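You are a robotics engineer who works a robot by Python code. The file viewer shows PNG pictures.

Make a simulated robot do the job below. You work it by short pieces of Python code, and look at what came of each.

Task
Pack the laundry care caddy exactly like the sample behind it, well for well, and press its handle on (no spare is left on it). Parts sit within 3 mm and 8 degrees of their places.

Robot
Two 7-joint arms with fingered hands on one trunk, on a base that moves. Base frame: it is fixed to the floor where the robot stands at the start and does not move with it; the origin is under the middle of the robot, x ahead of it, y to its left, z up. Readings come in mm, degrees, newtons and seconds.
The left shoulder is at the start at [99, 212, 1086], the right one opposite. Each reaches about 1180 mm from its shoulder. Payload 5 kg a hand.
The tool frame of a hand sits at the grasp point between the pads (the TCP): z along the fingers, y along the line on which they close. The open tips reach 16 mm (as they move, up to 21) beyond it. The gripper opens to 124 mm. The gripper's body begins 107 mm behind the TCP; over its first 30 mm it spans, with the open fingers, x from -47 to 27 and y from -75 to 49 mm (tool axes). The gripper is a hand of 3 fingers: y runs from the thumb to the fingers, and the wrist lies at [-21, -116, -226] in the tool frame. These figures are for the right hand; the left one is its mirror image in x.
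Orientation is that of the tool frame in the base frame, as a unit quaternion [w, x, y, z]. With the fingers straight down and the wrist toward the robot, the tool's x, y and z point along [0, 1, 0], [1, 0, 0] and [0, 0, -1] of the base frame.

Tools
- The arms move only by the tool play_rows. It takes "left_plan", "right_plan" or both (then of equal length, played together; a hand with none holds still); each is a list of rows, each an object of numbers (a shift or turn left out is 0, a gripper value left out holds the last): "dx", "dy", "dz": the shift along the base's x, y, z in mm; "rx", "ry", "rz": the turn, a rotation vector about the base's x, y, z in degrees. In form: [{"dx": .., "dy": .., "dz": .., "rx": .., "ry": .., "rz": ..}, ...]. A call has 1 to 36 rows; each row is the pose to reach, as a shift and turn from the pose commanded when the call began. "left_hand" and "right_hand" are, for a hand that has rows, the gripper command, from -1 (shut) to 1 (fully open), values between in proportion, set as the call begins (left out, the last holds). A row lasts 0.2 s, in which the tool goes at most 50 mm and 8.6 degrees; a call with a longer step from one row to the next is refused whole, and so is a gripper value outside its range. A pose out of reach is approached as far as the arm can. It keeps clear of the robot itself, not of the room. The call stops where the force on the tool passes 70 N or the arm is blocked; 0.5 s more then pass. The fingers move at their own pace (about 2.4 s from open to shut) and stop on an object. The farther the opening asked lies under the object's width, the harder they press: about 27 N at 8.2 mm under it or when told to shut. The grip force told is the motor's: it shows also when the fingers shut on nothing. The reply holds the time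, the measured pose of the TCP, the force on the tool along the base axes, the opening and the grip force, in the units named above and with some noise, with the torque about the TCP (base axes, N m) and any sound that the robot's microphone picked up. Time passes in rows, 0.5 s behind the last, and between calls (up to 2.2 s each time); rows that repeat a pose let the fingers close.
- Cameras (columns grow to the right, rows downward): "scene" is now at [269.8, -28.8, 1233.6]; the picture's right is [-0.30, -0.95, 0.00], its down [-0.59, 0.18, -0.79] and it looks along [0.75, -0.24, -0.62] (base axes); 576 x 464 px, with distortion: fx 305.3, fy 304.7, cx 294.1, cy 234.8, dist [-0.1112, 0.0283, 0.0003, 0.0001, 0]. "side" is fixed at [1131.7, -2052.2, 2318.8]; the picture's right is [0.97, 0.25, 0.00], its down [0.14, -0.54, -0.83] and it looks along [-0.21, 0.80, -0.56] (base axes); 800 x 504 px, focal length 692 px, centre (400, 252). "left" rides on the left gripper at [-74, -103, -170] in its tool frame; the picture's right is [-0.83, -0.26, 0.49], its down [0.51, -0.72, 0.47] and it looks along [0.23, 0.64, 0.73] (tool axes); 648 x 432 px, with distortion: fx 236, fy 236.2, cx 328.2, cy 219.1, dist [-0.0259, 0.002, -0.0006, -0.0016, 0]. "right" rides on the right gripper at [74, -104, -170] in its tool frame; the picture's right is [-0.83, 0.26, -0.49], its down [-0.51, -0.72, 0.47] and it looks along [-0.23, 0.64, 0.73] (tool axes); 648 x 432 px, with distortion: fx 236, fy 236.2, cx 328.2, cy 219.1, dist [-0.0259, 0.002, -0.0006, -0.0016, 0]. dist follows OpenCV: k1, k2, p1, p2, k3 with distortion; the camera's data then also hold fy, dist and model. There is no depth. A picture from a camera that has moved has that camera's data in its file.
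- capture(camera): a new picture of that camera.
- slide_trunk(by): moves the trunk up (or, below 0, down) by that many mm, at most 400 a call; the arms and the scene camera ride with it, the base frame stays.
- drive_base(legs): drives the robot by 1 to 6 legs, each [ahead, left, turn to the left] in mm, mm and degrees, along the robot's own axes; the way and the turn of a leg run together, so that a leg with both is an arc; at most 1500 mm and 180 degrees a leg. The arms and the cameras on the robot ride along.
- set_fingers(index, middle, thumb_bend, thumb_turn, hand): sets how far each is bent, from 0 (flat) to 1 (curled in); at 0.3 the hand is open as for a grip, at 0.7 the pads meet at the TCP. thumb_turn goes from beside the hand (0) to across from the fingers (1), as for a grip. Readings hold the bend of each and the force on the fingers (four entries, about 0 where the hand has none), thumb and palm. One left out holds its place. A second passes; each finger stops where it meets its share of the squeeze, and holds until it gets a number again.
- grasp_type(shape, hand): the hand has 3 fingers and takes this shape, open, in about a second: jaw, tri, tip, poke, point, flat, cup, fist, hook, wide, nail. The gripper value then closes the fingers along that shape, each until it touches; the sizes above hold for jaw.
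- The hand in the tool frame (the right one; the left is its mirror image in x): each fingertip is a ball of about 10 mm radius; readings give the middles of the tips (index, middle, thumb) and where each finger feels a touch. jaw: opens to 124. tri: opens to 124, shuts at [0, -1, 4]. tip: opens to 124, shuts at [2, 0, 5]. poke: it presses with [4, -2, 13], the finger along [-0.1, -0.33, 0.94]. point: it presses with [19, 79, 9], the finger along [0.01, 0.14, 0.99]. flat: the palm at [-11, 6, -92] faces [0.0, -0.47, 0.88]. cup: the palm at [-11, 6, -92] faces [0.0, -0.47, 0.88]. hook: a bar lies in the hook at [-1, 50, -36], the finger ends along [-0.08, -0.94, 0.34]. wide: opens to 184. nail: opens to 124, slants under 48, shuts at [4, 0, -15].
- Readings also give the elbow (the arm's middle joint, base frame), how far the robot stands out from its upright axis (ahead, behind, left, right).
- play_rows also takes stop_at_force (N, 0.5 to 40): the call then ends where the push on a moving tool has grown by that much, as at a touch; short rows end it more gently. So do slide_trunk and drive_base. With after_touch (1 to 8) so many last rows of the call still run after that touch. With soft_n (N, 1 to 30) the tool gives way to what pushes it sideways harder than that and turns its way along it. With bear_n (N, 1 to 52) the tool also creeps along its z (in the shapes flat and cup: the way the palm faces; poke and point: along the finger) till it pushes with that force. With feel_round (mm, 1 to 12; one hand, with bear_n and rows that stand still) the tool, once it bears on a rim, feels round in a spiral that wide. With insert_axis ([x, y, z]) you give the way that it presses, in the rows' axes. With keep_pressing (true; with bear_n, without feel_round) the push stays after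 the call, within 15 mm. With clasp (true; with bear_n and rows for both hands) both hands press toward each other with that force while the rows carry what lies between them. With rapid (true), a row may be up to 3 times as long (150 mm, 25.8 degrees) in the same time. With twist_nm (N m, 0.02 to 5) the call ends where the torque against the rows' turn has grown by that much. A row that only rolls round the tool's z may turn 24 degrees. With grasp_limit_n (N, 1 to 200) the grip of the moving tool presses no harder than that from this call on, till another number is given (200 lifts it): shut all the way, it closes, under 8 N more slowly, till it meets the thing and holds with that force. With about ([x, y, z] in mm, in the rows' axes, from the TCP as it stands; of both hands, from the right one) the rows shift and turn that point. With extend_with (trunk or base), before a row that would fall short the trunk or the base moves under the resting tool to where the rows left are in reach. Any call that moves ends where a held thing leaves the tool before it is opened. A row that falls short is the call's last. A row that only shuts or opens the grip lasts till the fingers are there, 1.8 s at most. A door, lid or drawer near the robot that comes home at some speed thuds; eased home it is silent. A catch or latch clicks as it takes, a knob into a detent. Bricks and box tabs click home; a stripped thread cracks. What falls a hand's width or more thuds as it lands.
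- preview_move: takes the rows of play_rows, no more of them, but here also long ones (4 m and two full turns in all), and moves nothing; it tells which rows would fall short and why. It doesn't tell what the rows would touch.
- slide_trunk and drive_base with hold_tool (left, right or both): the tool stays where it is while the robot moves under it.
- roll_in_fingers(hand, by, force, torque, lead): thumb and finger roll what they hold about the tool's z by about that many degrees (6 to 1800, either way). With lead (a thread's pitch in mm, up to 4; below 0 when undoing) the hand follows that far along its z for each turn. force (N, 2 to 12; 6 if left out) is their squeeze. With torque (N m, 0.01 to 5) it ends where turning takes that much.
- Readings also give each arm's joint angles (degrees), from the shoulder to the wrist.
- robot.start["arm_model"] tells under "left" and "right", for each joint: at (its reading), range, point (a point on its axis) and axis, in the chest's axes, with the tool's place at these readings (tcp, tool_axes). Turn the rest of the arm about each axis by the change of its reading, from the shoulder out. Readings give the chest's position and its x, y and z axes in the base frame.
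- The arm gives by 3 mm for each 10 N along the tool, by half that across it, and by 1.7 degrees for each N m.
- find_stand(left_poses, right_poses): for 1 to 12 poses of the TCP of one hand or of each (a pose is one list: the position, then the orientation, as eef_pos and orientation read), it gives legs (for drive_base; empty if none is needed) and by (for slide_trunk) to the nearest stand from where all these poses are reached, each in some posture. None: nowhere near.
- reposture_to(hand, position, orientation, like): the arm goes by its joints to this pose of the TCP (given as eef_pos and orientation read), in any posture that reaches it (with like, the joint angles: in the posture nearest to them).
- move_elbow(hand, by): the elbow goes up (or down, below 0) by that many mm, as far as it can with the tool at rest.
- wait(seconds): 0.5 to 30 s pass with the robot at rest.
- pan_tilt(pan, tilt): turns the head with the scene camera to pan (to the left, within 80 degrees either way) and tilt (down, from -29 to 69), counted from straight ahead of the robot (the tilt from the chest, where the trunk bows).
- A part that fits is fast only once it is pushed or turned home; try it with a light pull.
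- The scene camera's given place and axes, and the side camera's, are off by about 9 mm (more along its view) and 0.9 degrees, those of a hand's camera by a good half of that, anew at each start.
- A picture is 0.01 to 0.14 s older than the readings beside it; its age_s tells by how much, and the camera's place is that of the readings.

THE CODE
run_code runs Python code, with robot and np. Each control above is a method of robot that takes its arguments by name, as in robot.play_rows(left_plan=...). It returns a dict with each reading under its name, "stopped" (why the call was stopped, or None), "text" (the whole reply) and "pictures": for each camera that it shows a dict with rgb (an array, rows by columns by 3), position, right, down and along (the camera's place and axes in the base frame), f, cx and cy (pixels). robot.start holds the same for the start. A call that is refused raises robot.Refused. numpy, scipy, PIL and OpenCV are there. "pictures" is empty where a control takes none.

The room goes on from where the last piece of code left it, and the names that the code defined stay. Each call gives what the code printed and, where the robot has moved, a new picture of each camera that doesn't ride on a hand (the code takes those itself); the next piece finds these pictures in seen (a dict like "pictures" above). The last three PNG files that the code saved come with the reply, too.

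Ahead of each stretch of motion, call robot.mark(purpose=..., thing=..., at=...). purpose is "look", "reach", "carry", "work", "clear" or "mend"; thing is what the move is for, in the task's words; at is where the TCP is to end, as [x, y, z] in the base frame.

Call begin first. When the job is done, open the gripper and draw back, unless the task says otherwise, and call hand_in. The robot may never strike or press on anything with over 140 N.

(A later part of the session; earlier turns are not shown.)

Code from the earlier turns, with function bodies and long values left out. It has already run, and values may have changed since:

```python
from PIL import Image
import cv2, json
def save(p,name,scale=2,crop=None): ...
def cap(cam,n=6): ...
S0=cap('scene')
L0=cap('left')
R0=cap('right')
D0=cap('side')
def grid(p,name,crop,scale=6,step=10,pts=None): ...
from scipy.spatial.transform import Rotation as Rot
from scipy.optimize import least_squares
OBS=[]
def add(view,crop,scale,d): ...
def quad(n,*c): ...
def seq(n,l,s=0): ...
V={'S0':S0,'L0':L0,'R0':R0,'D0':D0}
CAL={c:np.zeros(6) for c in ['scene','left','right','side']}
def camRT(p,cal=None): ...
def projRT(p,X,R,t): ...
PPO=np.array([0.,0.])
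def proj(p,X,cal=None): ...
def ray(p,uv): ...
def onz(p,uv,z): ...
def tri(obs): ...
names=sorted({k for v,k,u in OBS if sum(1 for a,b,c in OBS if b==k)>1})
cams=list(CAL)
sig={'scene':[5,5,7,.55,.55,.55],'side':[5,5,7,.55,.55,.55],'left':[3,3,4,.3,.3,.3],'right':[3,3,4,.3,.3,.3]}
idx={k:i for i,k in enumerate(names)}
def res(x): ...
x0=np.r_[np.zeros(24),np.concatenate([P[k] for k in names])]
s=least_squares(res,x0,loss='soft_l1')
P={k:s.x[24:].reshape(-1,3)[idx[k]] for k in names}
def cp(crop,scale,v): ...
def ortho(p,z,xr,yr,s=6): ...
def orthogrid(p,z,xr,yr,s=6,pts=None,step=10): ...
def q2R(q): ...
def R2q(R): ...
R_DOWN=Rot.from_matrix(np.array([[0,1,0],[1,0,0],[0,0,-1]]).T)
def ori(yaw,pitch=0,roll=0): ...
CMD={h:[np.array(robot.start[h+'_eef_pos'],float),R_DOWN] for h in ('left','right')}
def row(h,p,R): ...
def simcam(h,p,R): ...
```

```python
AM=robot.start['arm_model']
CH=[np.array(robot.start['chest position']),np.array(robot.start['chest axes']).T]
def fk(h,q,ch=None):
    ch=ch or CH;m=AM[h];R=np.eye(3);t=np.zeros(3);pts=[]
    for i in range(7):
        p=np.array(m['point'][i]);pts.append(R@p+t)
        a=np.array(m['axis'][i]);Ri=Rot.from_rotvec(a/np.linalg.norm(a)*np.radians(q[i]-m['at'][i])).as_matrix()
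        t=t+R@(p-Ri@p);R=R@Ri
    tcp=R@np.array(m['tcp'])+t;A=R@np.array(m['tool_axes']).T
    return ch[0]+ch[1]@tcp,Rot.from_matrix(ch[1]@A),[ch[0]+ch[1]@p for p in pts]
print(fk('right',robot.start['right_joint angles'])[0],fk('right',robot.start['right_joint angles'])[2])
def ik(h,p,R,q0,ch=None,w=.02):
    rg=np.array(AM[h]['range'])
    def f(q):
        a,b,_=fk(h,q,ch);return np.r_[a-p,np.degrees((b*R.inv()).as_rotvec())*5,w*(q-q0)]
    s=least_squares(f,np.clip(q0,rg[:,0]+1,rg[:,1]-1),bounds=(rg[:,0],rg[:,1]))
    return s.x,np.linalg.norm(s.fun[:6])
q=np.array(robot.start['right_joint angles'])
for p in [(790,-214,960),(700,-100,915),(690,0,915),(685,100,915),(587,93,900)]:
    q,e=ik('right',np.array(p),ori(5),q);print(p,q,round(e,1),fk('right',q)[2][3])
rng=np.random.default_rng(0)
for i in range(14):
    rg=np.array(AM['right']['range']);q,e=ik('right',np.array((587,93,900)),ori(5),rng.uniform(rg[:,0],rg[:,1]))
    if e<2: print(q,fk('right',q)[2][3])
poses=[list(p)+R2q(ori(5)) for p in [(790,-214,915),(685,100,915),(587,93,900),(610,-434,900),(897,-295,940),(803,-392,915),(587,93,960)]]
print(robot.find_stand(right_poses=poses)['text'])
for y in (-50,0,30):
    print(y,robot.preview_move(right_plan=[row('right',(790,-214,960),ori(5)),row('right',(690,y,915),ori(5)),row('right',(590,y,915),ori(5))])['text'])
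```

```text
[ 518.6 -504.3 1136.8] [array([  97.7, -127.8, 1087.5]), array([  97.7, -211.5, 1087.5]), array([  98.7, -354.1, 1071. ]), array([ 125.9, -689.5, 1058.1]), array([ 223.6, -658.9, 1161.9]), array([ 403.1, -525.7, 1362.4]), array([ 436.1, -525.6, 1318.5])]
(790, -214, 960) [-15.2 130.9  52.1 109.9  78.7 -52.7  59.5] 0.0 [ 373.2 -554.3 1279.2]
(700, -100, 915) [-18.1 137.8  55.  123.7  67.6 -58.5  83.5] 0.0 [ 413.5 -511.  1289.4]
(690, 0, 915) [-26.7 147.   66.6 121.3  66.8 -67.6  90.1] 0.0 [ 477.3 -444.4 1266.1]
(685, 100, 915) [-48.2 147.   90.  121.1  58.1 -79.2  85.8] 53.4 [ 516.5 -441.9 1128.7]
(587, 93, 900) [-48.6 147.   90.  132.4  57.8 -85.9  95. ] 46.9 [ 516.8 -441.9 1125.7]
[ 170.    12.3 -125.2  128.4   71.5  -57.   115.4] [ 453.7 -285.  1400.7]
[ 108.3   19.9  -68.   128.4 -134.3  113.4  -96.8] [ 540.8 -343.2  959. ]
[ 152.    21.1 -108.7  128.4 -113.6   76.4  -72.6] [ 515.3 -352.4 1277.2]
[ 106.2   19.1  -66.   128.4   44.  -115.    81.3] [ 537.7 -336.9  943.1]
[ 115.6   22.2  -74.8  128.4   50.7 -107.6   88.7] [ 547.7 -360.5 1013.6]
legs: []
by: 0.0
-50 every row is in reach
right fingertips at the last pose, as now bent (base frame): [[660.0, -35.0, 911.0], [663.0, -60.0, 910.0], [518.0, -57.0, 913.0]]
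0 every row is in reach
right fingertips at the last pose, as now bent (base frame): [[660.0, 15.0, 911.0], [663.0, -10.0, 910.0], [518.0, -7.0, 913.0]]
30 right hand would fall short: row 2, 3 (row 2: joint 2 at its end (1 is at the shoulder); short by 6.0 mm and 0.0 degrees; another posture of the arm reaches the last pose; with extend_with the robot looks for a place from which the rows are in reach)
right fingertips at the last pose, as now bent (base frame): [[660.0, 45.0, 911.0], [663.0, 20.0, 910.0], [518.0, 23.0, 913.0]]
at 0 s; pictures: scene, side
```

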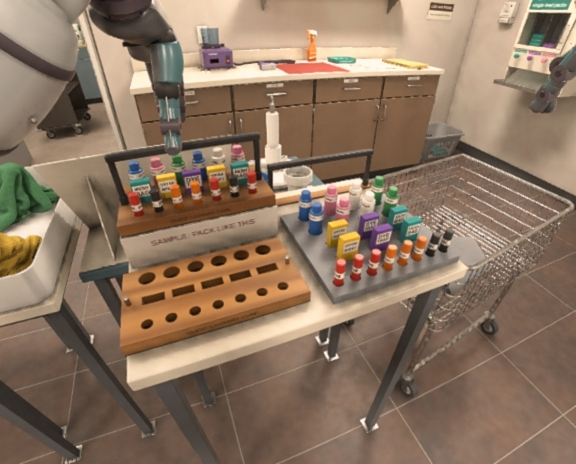

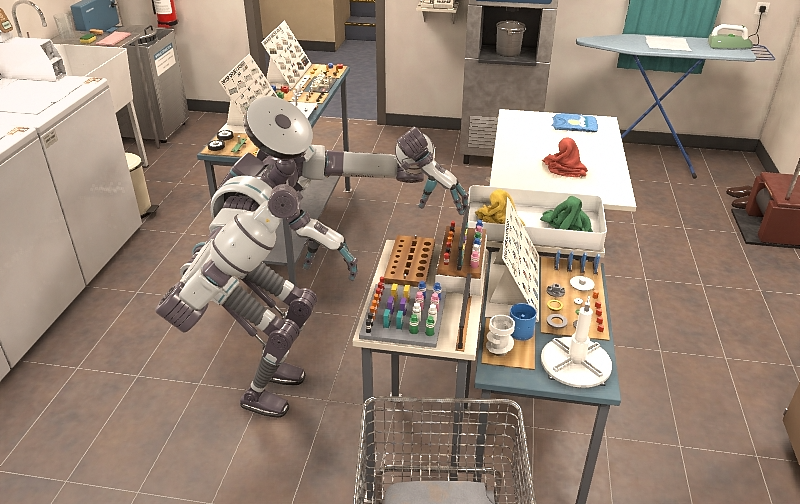

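```python
from scipy.spatial.transform import Slerp
LAST={}
def note(r):
    global LAST
    if 'right_eef_pos' in r: LAST=r
    return r
def st(r=None,h='right'):
    r=r or LAST
    R=q2R(r[h+'_orientation']);e=np.degrees((R*CMD[h][1].inv()).as_rotvec())
    print('t',r['t'],'stop',r['stopped'],'pos',r[h+'_eef_pos'],'cmd',CMD[h][0],'rerr',e,'F',r[h+'_force'],'T',r[h+'_torque'],'open',r[h+'_opening'],'gf',r[h+'_gripper_force'],'tips',r[h+'_fingertips'],'ff',r[h+'_finger forces'],'q',r[h+'_joint angles'])
    for l in r['text'].split('\n'):
        if 'sound' in l.lower() or 'short' in l.lower() or 'heard' in l.lower(): print('  !!',l)
def path(h,wps,R1=None,vmax=42,acc=16,blend=18,n=None,vend=None,rot_range=(0,1)):
    """smooth path through waypoints; returns list of (p,R)"""
    pts=[CMD[h][0]]+[np.array(w,float) for w in wps];R0_=CMD[h][1];R1=R1 if R1 is not None else R0_
    poly=[pts[0]]
    for i in range(1,len(pts)-1):
        a,b,c=pts[i-1:i+2];la=np.linalg.norm(b-a);lc=np.linalg.norm(c-b)
        if la<1e-6 or lc<1e-6: continue
        r=min(blend,la*(.5 if i>1 else 1),lc*(.5 if i<len(pts)-2 else 1));p0=b+(a-b)/la*r;p2=b+(c-b)/lc*r
        for t in np.linspace(0,1,9): poly.append((1-t)**2*p0+2*t*(1-t)*b+t*t*p2)
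    poly.append(pts[-1]);poly=np.array(poly)
    s=np.r_[0,np.cumsum(np.linalg.norm(np.diff(poly,axis=0),axis=1))];L=s[-1]
    ang=np.degrees((R1*R0_.inv()).magnitude())/(rot_range[1]-rot_range[0])
    def prof(n):
        k=np.arange(1,n+1);m=max(1,vmax/acc);w=np.minimum(np.minimum(k,n+1-k),m);return np.cumsum(w)/w.sum()
    if n is None:
        n=1
        while True:
            u=prof(n);du=np.diff(np.r_[0,u])
            if du.max()*L<=vmax and du[0]*L<=acc and du.max()*ang<=7.5: break
            n+=1
    u=prof(n);sl=Slerp([0,1],Rot.concatenate([R0_,R1]))
    return [(np.array([np.interp(x*L,s,poly[:,j]) for j in range(3)]),sl(float(np.clip((x-rot_range[0])/(rot_range[1]-rot_range[0]),0,1)))) for x in u]
def play(plans,**kw):
    args={h+'_plan':[row(h,p,R) for p,R in pl] for h,pl in plans.items()}
    r=note(robot.play_rows(**args,**kw))
    for h,pl in plans.items():
        CMD[h]=[np.array(pl[-1][0],float),pl[-1][1]]
    if r['stopped']: print('STOPPED:',r['stopped'])
    return r
def gv(mm): return float(np.clip(mm/62-1,-1,1))
pl=path('left',[(660,230,1085),(620,310,995)],ori(-65,25),blend=80)
print(len(pl),robot.preview_move(left_plan=[row('left',*x) for x in pl])['text'])
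qB,e=ik('right',np.array((720,-260,1020)),ori(5),np.array([135,50,-100,115,-113,70,-80.]));print(qB,e,fk('right',qB)[2][3])
qB,e=ik('right',np.array((720,-260,1020)),ori(5),np.array([135,50,-100,115,70,-70,80.]));print(qB,e,fk('right',qB)[2][3])
q=qB
for p in [(790,-214,915),(803,-392,915),(610,-434,900),(590,-206,900),(685,100,915),(587,93,900),(897,-295,940)]:
    q,e=ik('right',np.array(p),ori(5),qB);print(p,q,round(e,1),fk('right',q)[2][3])
```

```text
11 every row is in reach
left fingertips at the last pose, as now bent (base frame): [[639.0, 245.0, 1022.0], [663.0, 255.0, 1021.0], [592.0, 367.0, 963.0]]
[ 147.3   63.9  -94.7  117.6 -103.4   74.3 -128.6] 0.006333924233025752 [ 325.1 -625.4 1172.3]
[146.7  63.9 -93.9 117.6  76.4 -74.5  51.3] 0.003844968019888255 [ 325.6 -625.5 1170.2]
(790, -214, 915) [137.7  55.5 -97.9 110.8  66.5 -66.4  56.4] 0.0 [ 392.9 -585.6 1142.7]
(803, -392, 915) [138.   68.2 -98.4 102.8  74.9 -59.8  34.5] 0.0 [ 304.9 -642.6 1125.5]
(610, -434, 900) [141.3  92.  -99.5 127.2  73.1 -63.2  34.4] 0.0 [ 117.2 -690.9 1086.6]
(590, -206, 900) [139.3  68.6 -98.2 140.3  61.4 -75.1  71.3] 0.0 [ 301.  -644.  1129.8]
(685, 100, 915) [137.9  23.8 -95.7 115.4  62.2 -83.1  89.8] 0.0 [ 541.2 -371.9 1175.9]
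(587, 93, 900) [137.5  24.  -95.2 128.4  61.3 -89.6 100.9] 0.0 [ 541.  -373.5 1173.5]
(897, -295, 940) [137.2  52.3 -96.5  90.4  75.  -61.6  38. ] 0.0 [ 413.1 -568.4 1144.7]
at 0 s; pictures: scene, side
```

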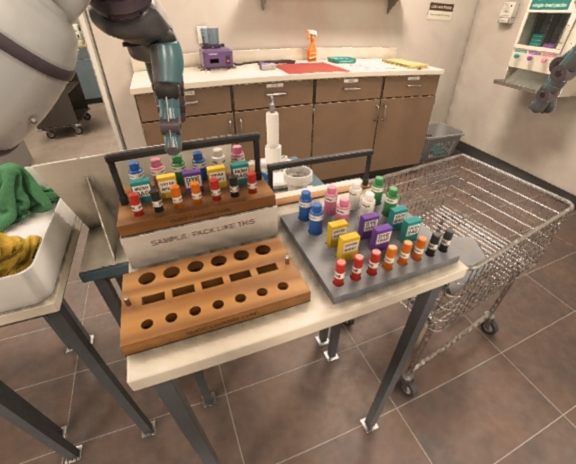

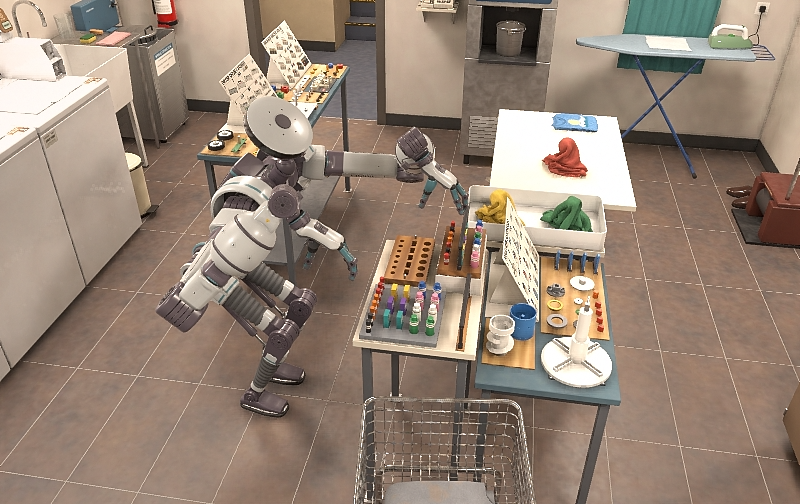

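```python
q0=np.array(robot.start['right_joint angles'])
qB,e=ik('right',np.array((720,-250,1010)),ori(5),np.array([138,50,-90,115,70,-70,60.]))
for t in np.linspace(0,1,6):
    a=fk('right',q0+(qB-q0)*t);print(a[0],a[2][3])
robot.mark(purpose='clear',thing='left hand away from the caddy',at=[620,310,995])
r=play({'left':pl,'right':[tuple(CMD['right'])]*len(pl)},right_hand=gv(30))
st(r,'left');st(r)
robot.mark(purpose='reach',thing='parts on the tray',at=[720,-250,1010])
r=note(robot.reposture_to(hand='right',position=[720,-250,1010],orientation=R2q(ori(5)),like=qB.tolist()))
CMD['right']=[np.array([720,-250,1010.]),ori(5)]
print(r['text'])
L1=cap('left');R1=cap('right');S1=cap('scene');D1=cap('side')
save(L1,'l.png',2);save(R1,'r.png',2)
```

```text
[ 518.6 -504.3 1136.8] [ 125.9 -689.5 1058.1]
[ 569.4 -469.9 1092.8] [ 160.8 -683.5 1029.4]
[ 621.8 -409.6 1060.5] [ 211.7 -672.7 1020.7]
[ 665.9 -337.6 1039.4] [ 266.9 -657.8 1039.1]
[ 697.4 -276.2 1023.6] [ 312.6 -640.4 1085.5]
[ 720. -250. 1010.] [ 335.9 -622.5 1154.4]
t 2.7 stop None pos [621.2, 308.9, 995.3] cmd [620. 310. 995.] rerr [-0.1 -0.1  0.2] F [0.0, -0.3, 0.3] T [0.0, 0.01, -0.03] open 123.9 gf 0.1 tips [[-8.1, 71.8, 3.2], [16.7, 72.0, 5.3], [1.0, -72.1, 2.9]] ff [0.0, 0.1, 0.1, 0.0, 0.1, 0.0] q [58.1, 69.6, -0.5, 117.3, 116.4, -65.4, -34.1]
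t 2.7 stop None pos [520.3, -504.5, 1135.6] cmd [ 520.1 -504.4 1135.7] rerr [0.1 0.1 0. ] F [0.2, 0.2, -0.5] T [0.0, 0.03, 0.03] open 29.2 gf 0.1 tips [[7.4, 24.3, 4.5], [-14.5, 25.4, 4.8], [-0.1, -25.5, 4.4]] ff [0.0, 0.1, 0.0, 0.1, 0.0, 0.0] q [39.3, 83.3, 42.4, 120.9, 89.6, -100.0, 26.7]
t: 9.4
left_eef_pos: [619.9, 308.2, 993.8]
left_orientation: [0.211, 0.952, 0.214, 0.048]
left_force: [0.5, -0.1, -0.1]
left_torque: [0.02, 0.01, 0.0]
left_opening: 123.9
left_gripper_force: 0.1
left_shape: jaw
left_bend: [0.3, 0.3, 0.3, 0.97]
left_finger forces: [0.0, 0.0, 0.0, 0.0, 0.1, 0.0]
left_fingertips: [[-8.1, 71.8, 3.2], [16.7, 72.0, 5.3], [1.0, -72.1, 2.9]]
left_joint angles: [58.4, 70.1, -1.0, 117.3, 116.6, -65.2, -34.1]
left_elbow: [193.7, 659.9, 948.4]
right_eef_pos: [720.3, -248.6, 1010.1]
right_orientation: [0.001, 0.677, 0.736, 0.001]
right_force: [1.1, 1.2, -0.1]
right_torque: [-0.01, 0.01, 0.0]
right_opening: 29.1
right_gripper_force: 0.1
right_shape: jaw
right_bend: [0.6, 0.61, 0.61, 1.0]
right_finger forces: [0.0, 0.0, 0.0, 0.1, 0.0, 0.1]
right_fingertips: [[7.4, 24.3, 4.5], [-15.1, 23.8, 4.9], [-0.1, -25.5, 4.4]]
right_joint angles: [144.3, 63.3, -92.0, 118.5, 74.8, -75.3, 52.9]
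right_elbow: [332.8, -620.9, 1162.1]
trunk travel left (down, up): [-275.0, 288.0]
robot x, y, heading: [-2.8, 3.9, 0.2]
stands out: [795.0, 297.0, 752.0, 704.0]
chest position: [82.0, 0.1, 1099.1]
chest axes: [[0.8071, 0.0, -0.5904], [0.0, 1.0, 0.0], [0.5904, -0.0001, 0.8071]]
head pan, tilt: [-17.4, 38.0]
at 9 s; pictures: scene, side, l.png, r.png
```

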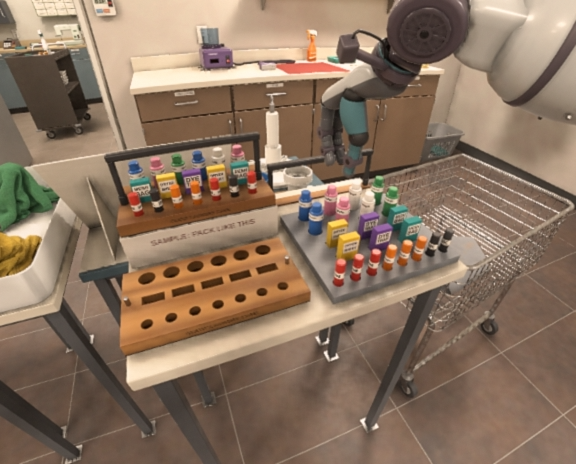

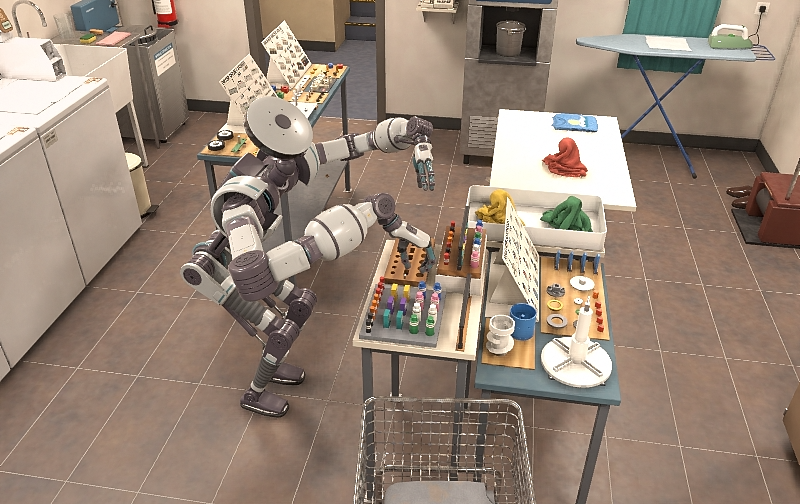

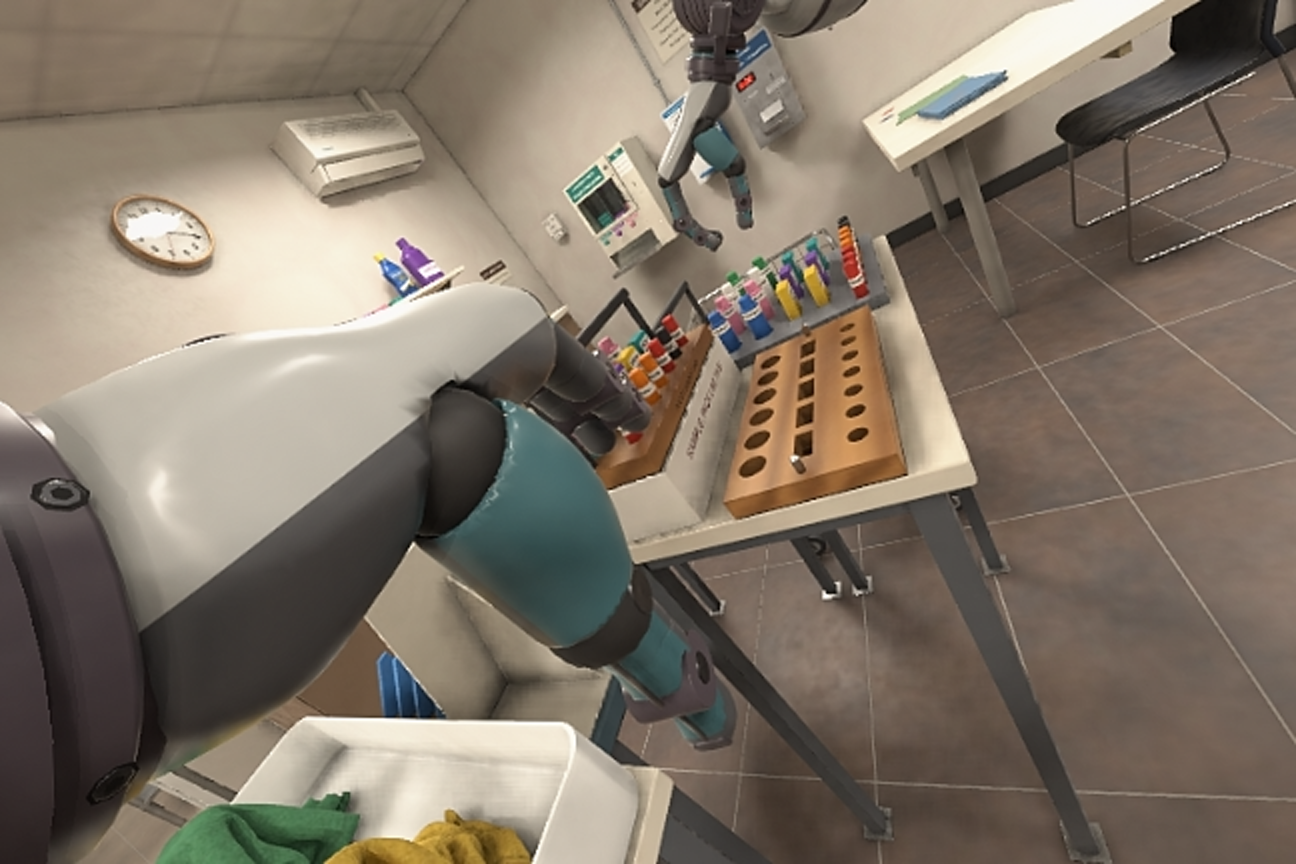

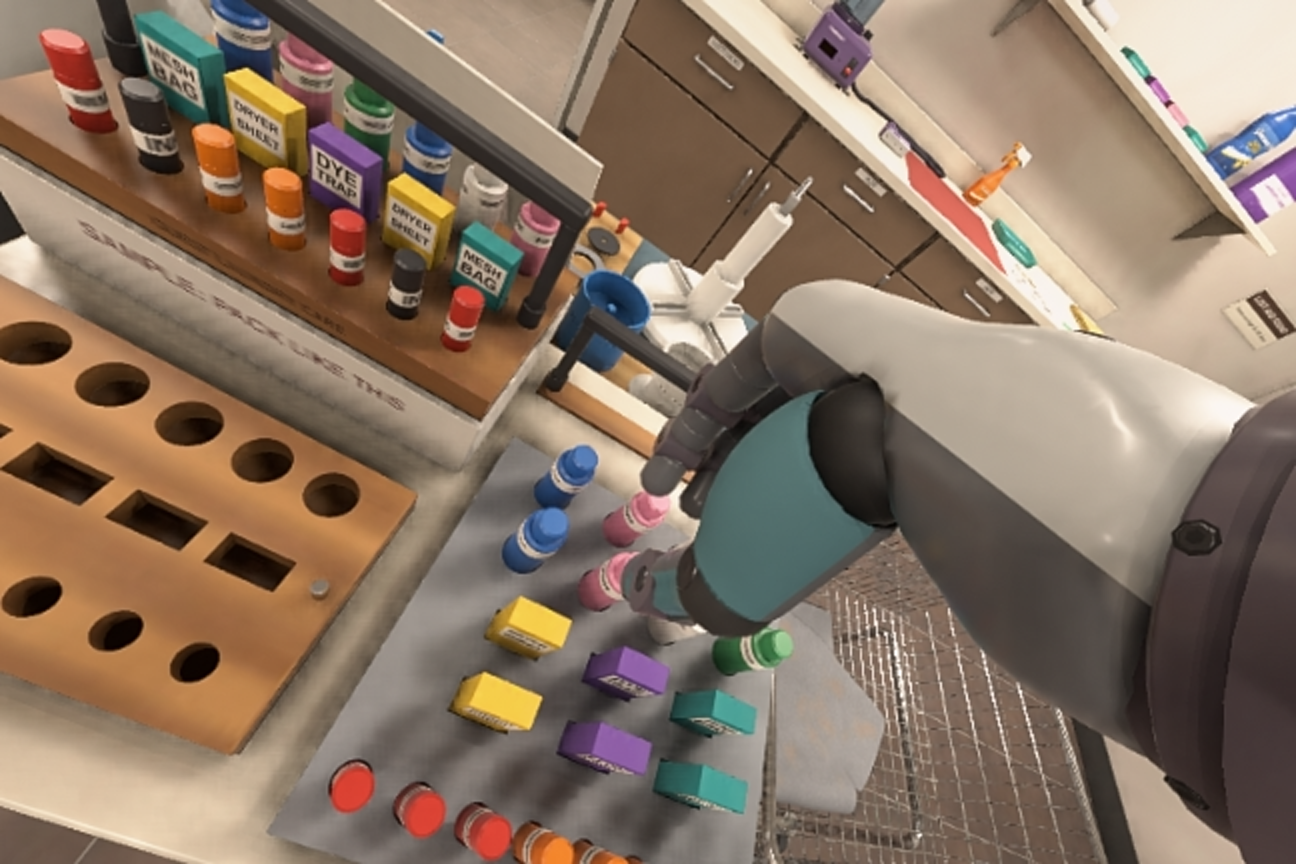

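```python
def tool(r=None,h='right'):
    r=r or LAST;return np.array(r[h+'_eef_pos'],float),q2R(r[h+'_orientation'])
def planeview(p,o,ex,ey,ur,vr,s=6):
    us=np.arange(ur[0],ur[1],1/s);vs=np.arange(vr[0],vr[1],1/s)
    G=o+us[None,:,None]*ex+vs[:,None,None]*ey
    uv=proj(p,G).astype(np.float32);im=cv2.remap(p['rgb'],uv[...,0],uv[...,1],cv2.INTER_CUBIC).copy()
    for u in range(int(np.ceil(ur[0]/10))*10,int(ur[1]),10):
        X=int((u-ur[0])*s);cv2.putText(im,str(u),(X-10,16),0,.4,(0,255,255),1)
        for v in range(int(np.ceil(vr[0]/10))*10,int(vr[1]),10):
            cv2.circle(im,(X,int((v-vr[0])*s)),1,(0,255,255),-1)
    for v in range(int(np.ceil(vr[0]/10))*10,int(vr[1]),10): cv2.putText(im,str(v),(2,int((v-vr[0])*s)+4),0,.4,(0,255,255),1)
    return im
p,R=tool();M=R.as_matrix()
a=planeview(L1,p+M[:,0]*5,M[:,1],M[:,2],(-70,80),(-130,30),5)
b=planeview(D1,p-M[:,0]*12,M[:,1],M[:,2],(-70,80),(-130,30),5)
Image.fromarray(np.hstack([a,b])).save('a.png')
grid(R1,'b.png',(0,140,240,400),6,pts=[proj(R1,x) for x in P.values()])
grid(R1,'c.png',(140,200,410,432),5,pts=[proj(R1,x) for x in P.values()])
```

```text
at 9 s; pictures: a.png, b.png, c.png
```

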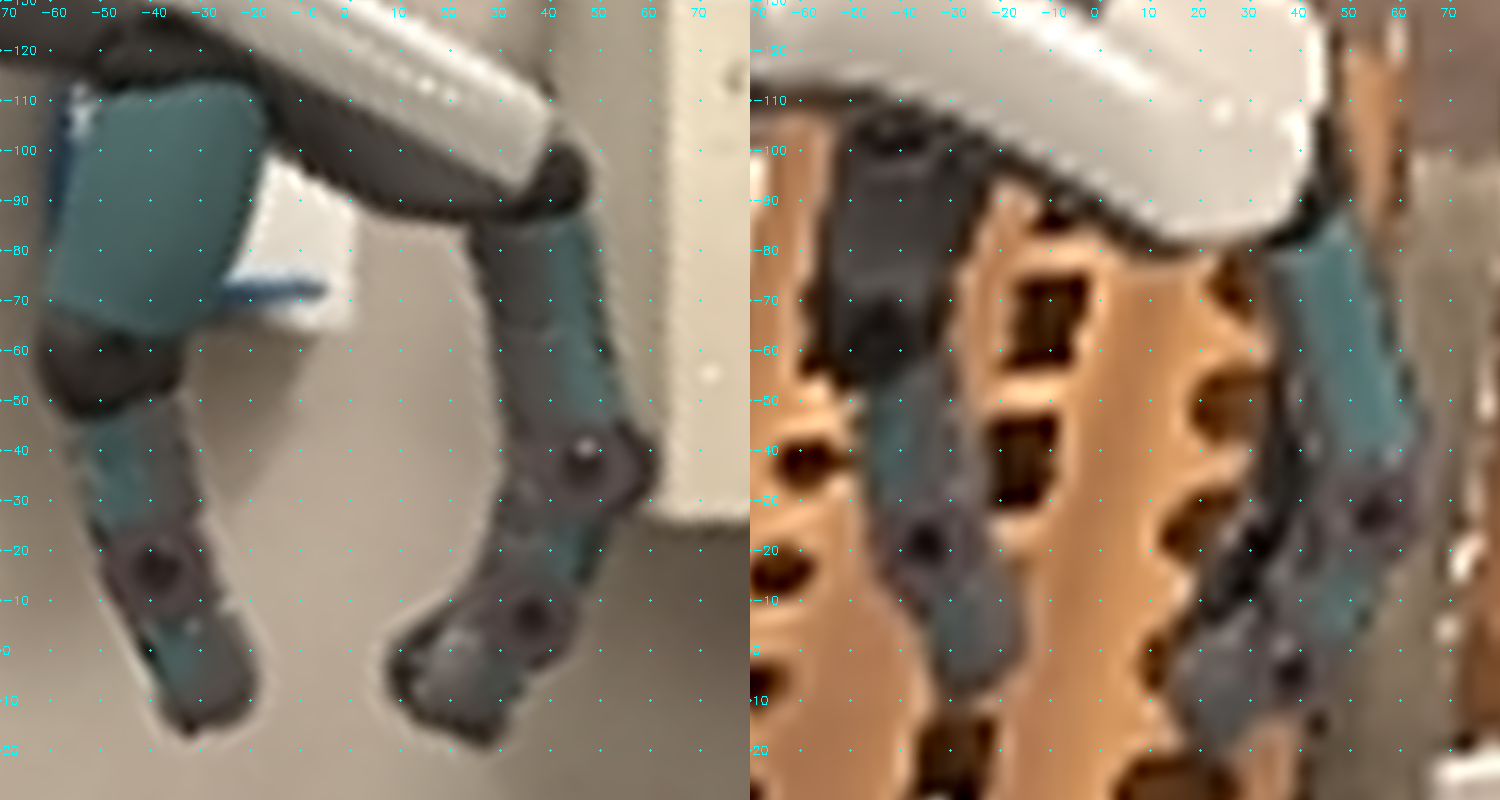

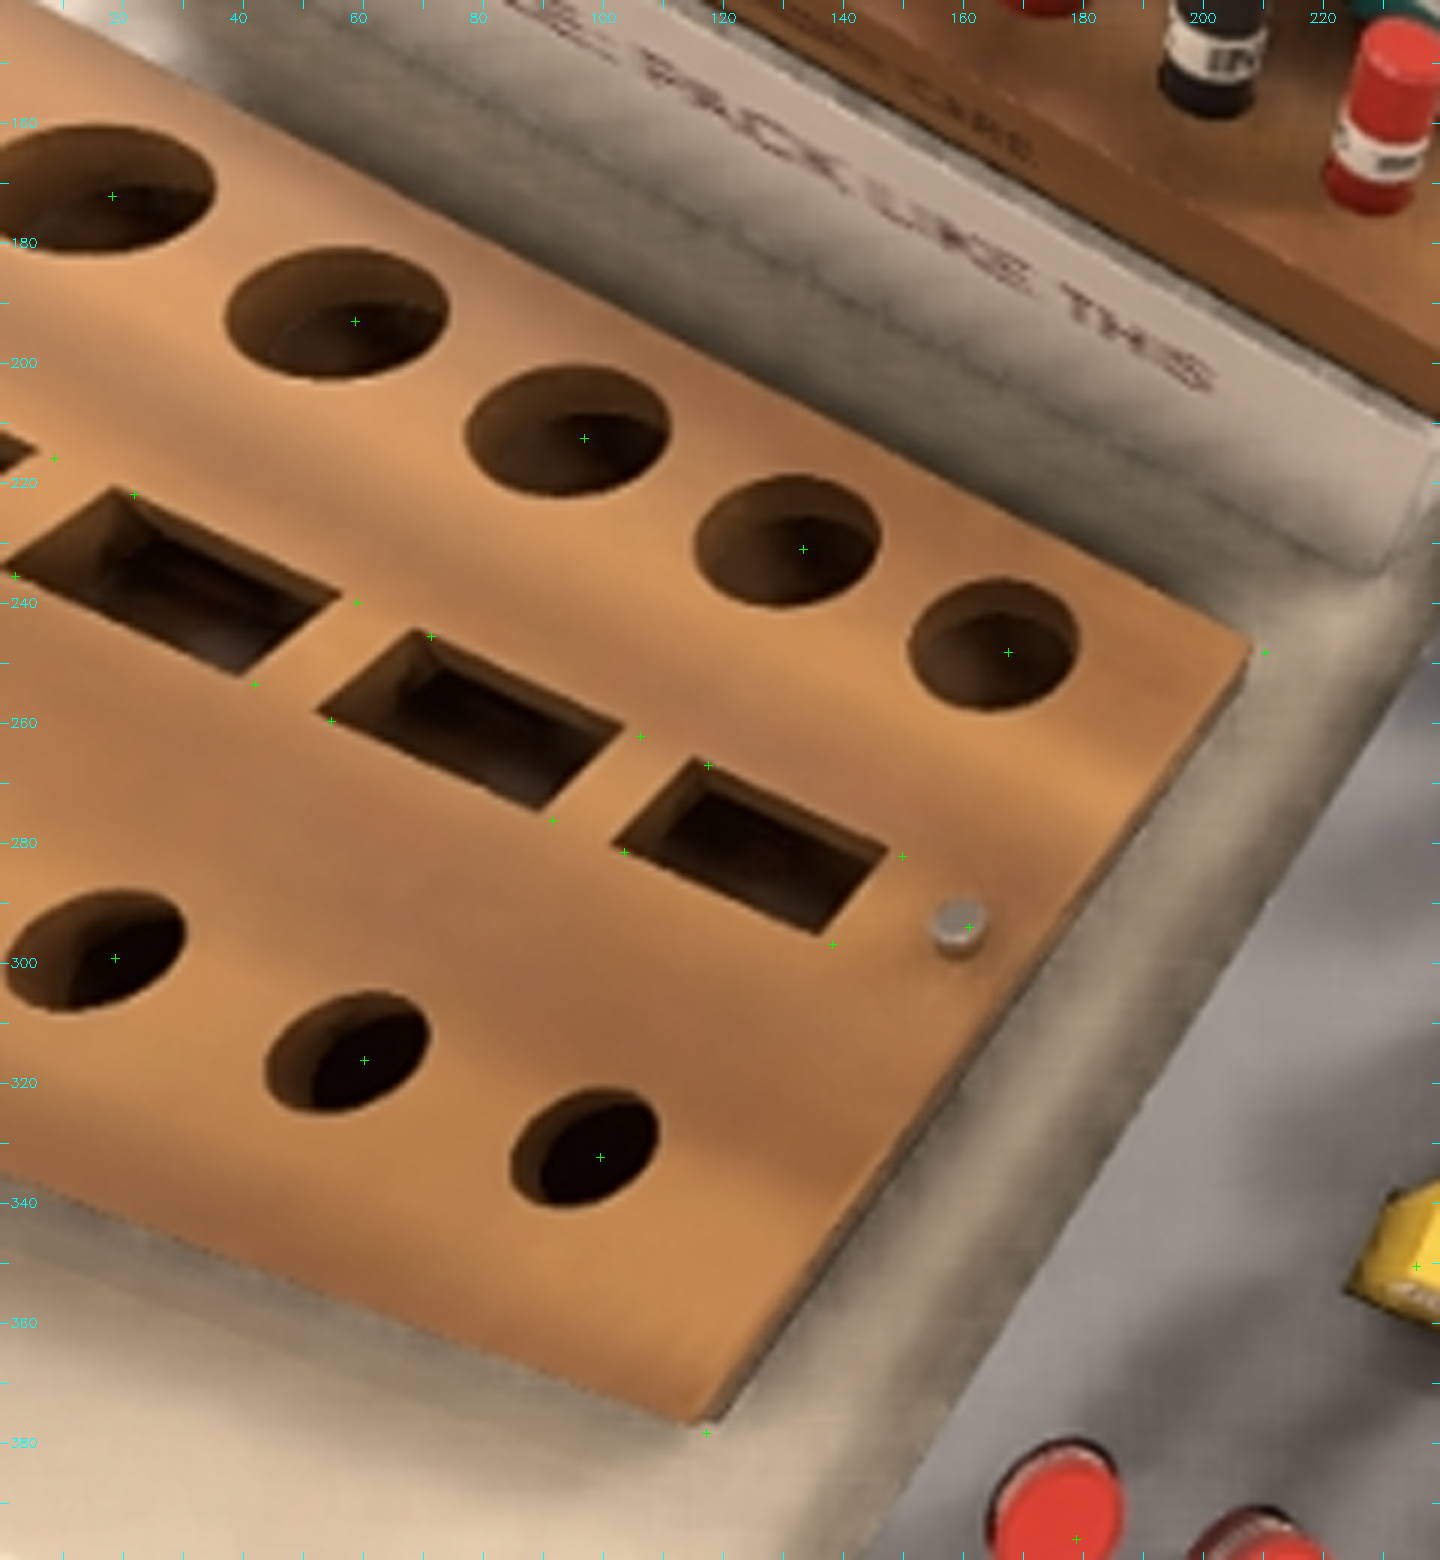

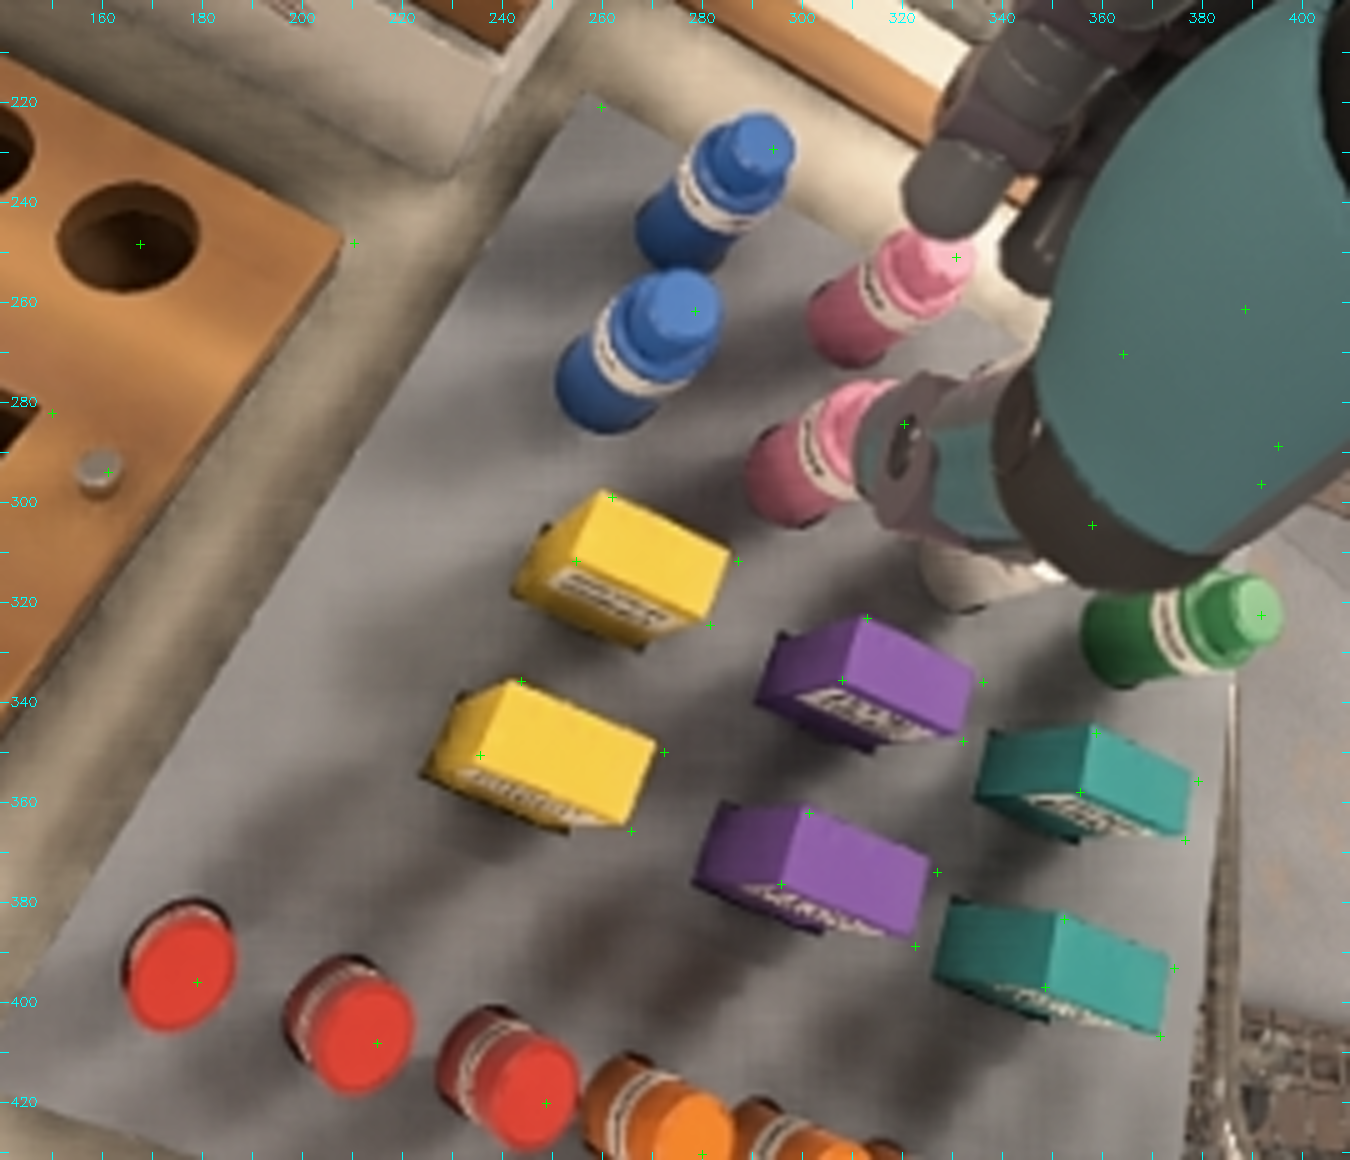

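```python
from scipy.ndimage import map_coordinates, gaussian_filter1d
for i in range(3):
    c=robot.capture(camera='right')['pictures']['right'];print(c['position'],np.round(c['along'],4).tolist())
print(S0['position'],S1['position'])
V.update(R1=R1,L1=L1,S1=S1,D1=D1)
POSE={'R0':tool(robot.start),'R1':tool()}
# caddy params: x,y,z,yaw, uB,pB,rB, uK,pK,rK, uX,pX,hx,hy, halfU, halfV
CP=np.array([643.7,-6.7,865.3,5.0, 50,40.8,14.2, -47.7,34.85,8.75, 0.5,46.8,8.5,17.5, 74.2,141.3])
def c2w(c,u,v,dz=0):
    a=np.radians(c[3]);u=np.asarray(u,float);v=np.asarray(v,float)
    return np.stack([c[0]+u*np.cos(a)-v*np.sin(a),c[1]+u*np.sin(a)+v*np.cos(a),c[2]+dz+0*u+0*v],-1)
def well(n,c=None):
    c=CP if c is None else c;i=int(n[1])
    if n[0]=='B':return c2w(c,c[4],(2.5-i)*c[5])
    if n[0]=='K':return c2w(c,c[7],(3-i)*c[8])
    return c2w(c,c[10],(2-i)*c[11])
def caddy_pts(c):
    U=[];N=[];ID=[];th=np.linspace(0,2*np.pi,24,endpoint=False);cs=np.c_[np.cos(th),np.sin(th)]
    for i in range(6):U.append([c[4],(2.5-i)*c[5]]+c[6]*cs);N.append(cs);ID+=[f'B{i}']*24
    for i in range(7):U.append([c[7],(3-i)*c[8]]+c[9]*cs[::2]);N.append(cs[::2]);ID+=[f'K{i}']*12
    for i in range(5):
        o=np.array([c[10],(2-i)*c[11]])
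        for s in(-1,1):
            t=np.linspace(-.75,.75,7);U.append(o+np.c_[s*c[12]+0*t,t*c[13]]);N.append(np.c_[s+0*t,0*t])
            t=np.linspace(-.5,.5,4);U.append(o+np.c_[t*c[12],s*c[13]+0*t]);N.append(np.c_[0*t,s+0*t]);ID+=[f'X{i}']*11
    U=np.vstack(U);N=np.vstack(N)
    return c2w(c,U[:,0],U[:,1]),c2w(c,U[:,0]+N[:,1]*.2,U[:,1]-N[:,0]*.2),c2w(c,U[:,0]+N[:,0],U[:,1]+N[:,1]),np.array(ID)
def normals(p,X,Xt,Xn):
    a=proj(p,X);t=proj(p,Xt)-a;n=np.c_[t[:,1],-t[:,0]];n/=np.linalg.norm(n,axis=1)[:,None]
    n*=np.sign(((proj(p,Xn)-a)*n).sum(1))[:,None];return a,n
def profiles(p,a,n,w):
    s=np.arange(-w-1,w+1.01,.125);Q=a[:,None,:]+s[None,:,None]*n[:,None,:]
    pr=cv2.remap(p['rgb'].astype(np.float32),Q[...,0].astype(np.float32),Q[...,1].astype(np.float32),cv2.INTER_CUBIC)
    H,W=p['rgb'].shape[:2];ok=(Q[...,0].min(1)>1)&(Q[...,0].max(1)<W-2)&(Q[...,1].min(1)>1)&(Q[...,1].max(1)<H-2)
    return s,pr,ok
def peak(s,g,w):
    g=g.copy();g[:,np.abs(s)>w]=0;k=g.argmax(1);m=g.max(1)
    ww=np.clip(g-.5*m[:,None],0,None)*(np.abs(s[None]-s[k][:,None])<1.3)
    return (ww*s).sum(1)/(ww.sum(1)+1e-9),m,np.abs(s[k])<w-.1
def well_edges(p,w=2.5,skip=(),mask=None):
    X,Xt,Xn,ID=caddy_pts(CP);a,n=normals(p,X,Xt,Xn)
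    s,pr,ok=profiles(p,a,n,w)
    g=gaussian_filter1d(pr[...,0],3,axis=1,order=1)*8
    d,m,inn=peak(s,g,w)
    k=np.clip(np.searchsorted(s,d+1.6),0,len(s)-1);out=pr[np.arange(len(k)),k]
    wood=(out[:,0]>120)&(out[:,0]>1.15*out[:,1])&(out[:,0]<1.8*out[:,1])&(out[:,1]>1.15*out[:,2])&(out[:,1]<2.3*out[:,2])
    ok&=inn&(m>22)&wood&~np.isin(ID,list(skip))
    if mask is not None: ok&=~mask(a)
    return np.where(ok)[0],(a+d[:,None]*n)[ok],n[ok]
ADJ={}
def joint(views,ws=(4,2,1.5),sp=.4,sr=.06):
    global CP
    for w in ws:
        E={v:well_edges(V[v],w if V[v]['cam']!='side' else 1.5,skip=V[v].get('skip',())) for v in views}
        nv=len(views)
        on=[k for k in names if k[0] not in 'BKXC']
        ob={v:[(on.index(k),u) for vv,k,u in OBS if vv==v and k in on] for v in views}
        def f(x):
            c=x[:14];out=[];X=caddy_pts(np.r_[c,0,0])[0];Y=x[38+7*nv:].reshape(-1,3)
            for j,v in enumerate(views):
                p=dict(V[v]);e=x[38+7*j:45+7*j];p['adj']=e[:6];ci=cams.index(p['cam']);RT=camRT(p,x[14+6*ci:20+6*ci])
                i,pt,n=E[v]
                if len(i): out.append((((projRT(p,X[i],*RT)-pt)*n).sum(1)+e[6])/.25)
                if ob[v]: out.append(((projRT(p,Y[[a for a,b in ob[v]]],*RT)-np.array([b for a,b in ob[v]]))/.35).ravel())
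                out.append(e/np.array([sp]*3+[sr]*3+[.15]) if p['cam']!='side' else e/np.array([.01]*3+[.001]*3+[.15]))
            for i,cn in enumerate(cams): out.append(x[14+6*i:20+6*i]/sig[cn])
            out.append([c[10]/.01])
            return np.concatenate(out)
        x0=np.r_[CP[:14],np.concatenate([CAL[c] for c in cams]),np.concatenate([np.r_[V[v].get('adj',np.zeros(6)),0] for v in views]),np.concatenate([P[k] for k in on])]
        s=least_squares(f,x0,loss='soft_l1',f_scale=1.5,x_scale='jac',max_nfev=25)
        CP[:14]=s.x[:14]
        for i,c in enumerate(cams):CAL[c]=s.x[14+6*i:20+6*i]
        for j,v in enumerate(views):V[v]['adj']=s.x[38+7*j:44+7*j]
        for j,k in enumerate(on):P[k]=s.x[38+7*nv:].reshape(-1,3)[j]
        print(w,'rms',np.sqrt(np.mean(s.fun**2)).round(2),{v:len(E[v][0]) for v in views})
    print(np.round(CP,2).tolist())
    for c in cams:print(c,np.round(CAL[c],2).tolist())
    for j,v in enumerate(views):print(v,np.round(s.x[38+7*j:45+7*j],2).tolist())
add('R1',(140,200),5,{'T0':(183,972),'T1':(363,1039),'T2':(533,1096),'blueB':(762,145),'blueF':(684,305),'greenF':(1253,608),**quad('yelB',(603,488),(731,552),(704,620),(568,555)),**quad('yelF',(510,678),(657,742),(625,826),(469,751)),
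 **quad('purB',(863,612),(977,676),(959,736),(838,674)),**quad('purF',(804,804),(930,864),(910,938),(774,876)),**quad('teaB',(1094,723),(1191,774),(1182,836),(1076,786)),**quad('teaF',(1059,908),(1168,961),(1158,1035),(1040,981)),'trayBL':(590,95)})
add('R1',(0,140),6,{'P1':(959,920)})
import time;t0=time.time()
joint(['S0','L0','R0','D0','R1','L1','S1']);print(time.time()-t0)
grid(L1,'a.png',(340,90,470,270),7,pts=[proj(L1,x) for x in P.values()][:0]+[proj(L1,well(n)) for n in ['B0','B5','K0','K6','X0','X4']]+[proj(L1,P[k]) for k in ['P0','P1','T0','blueF','blueB','HL']])
grid(R1,'c.png',(140,200,410,432),5,pts=[proj(R1,x) for k,x in P.items() if k[0] not in 'BKXC'])
```

```text
[ 610.3 -184.3 1179.3] [0.6599, -0.1784, -0.7298]
[ 610.3 -184.3 1179.3] [0.6599, -0.1784, -0.7298]
[ 610.3 -184.3 1179.3] [0.6599, -0.1784, -0.7298]
[ 269.8  -28.8 1233.6] [ 270.2  -28.9 1233.4]
4 rms 0.78 {'S0': 338, 'L0': 279, 'R0': 203, 'D0': 337, 'R1': 215, 'L1': 319, 'S1': 338}
2 rms 0.54 {'S0': 338, 'L0': 282, 'R0': 205, 'D0': 336, 'R1': 213, 'L1': 336, 'S1': 338}
1.5 rms 0.54 {'S0': 338, 'L0': 282, 'R0': 205, 'D0': 337, 'R1': 213, 'L1': 336, 'S1': 338}
[644.37, -5.63, 863.79, 5.14, 50.0, 40.92, 14.15, -47.98, 34.95, 8.69, -0.0, 46.92, 8.73, 17.72, 74.2, 141.3]
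scene [-1.72, 0.12, 10.27, 0.5, 0.11, -0.65]
left [-0.47, -0.09, 2.19, -0.1, -0.24, -0.27]
right [2.33, 3.62, -1.54, -0.19, 0.02, -0.61]
side [0.9, -3.37, -6.98, -0.37, 0.05, -0.36]
S0 [0.13, -0.01, -0.1, 0.01, -0.0, -0.01, -0.14]
L0 [-0.02, -0.02, -0.26, 0.01, 0.03, 0.01, 0.01]
R0 [-0.01, 0.27, 0.14, -0.03, -0.0, 0.07, -0.0]
D0 [0.0, -0.0, 0.0, -0.0, -0.0, 0.0, -0.12]
R1 [-0.0, -0.34, -0.13, 0.02, 0.01, -0.06, 0.11]
L1 [-0.0, 0.07, 0.24, -0.04, -0.01, -0.0, -0.06]
S1 [-0.11, 0.01, 0.08, -0.02, -0.0, 0.01, -0.14]
34.980361461639404
at 9 s; pictures: a.png, c.png
```

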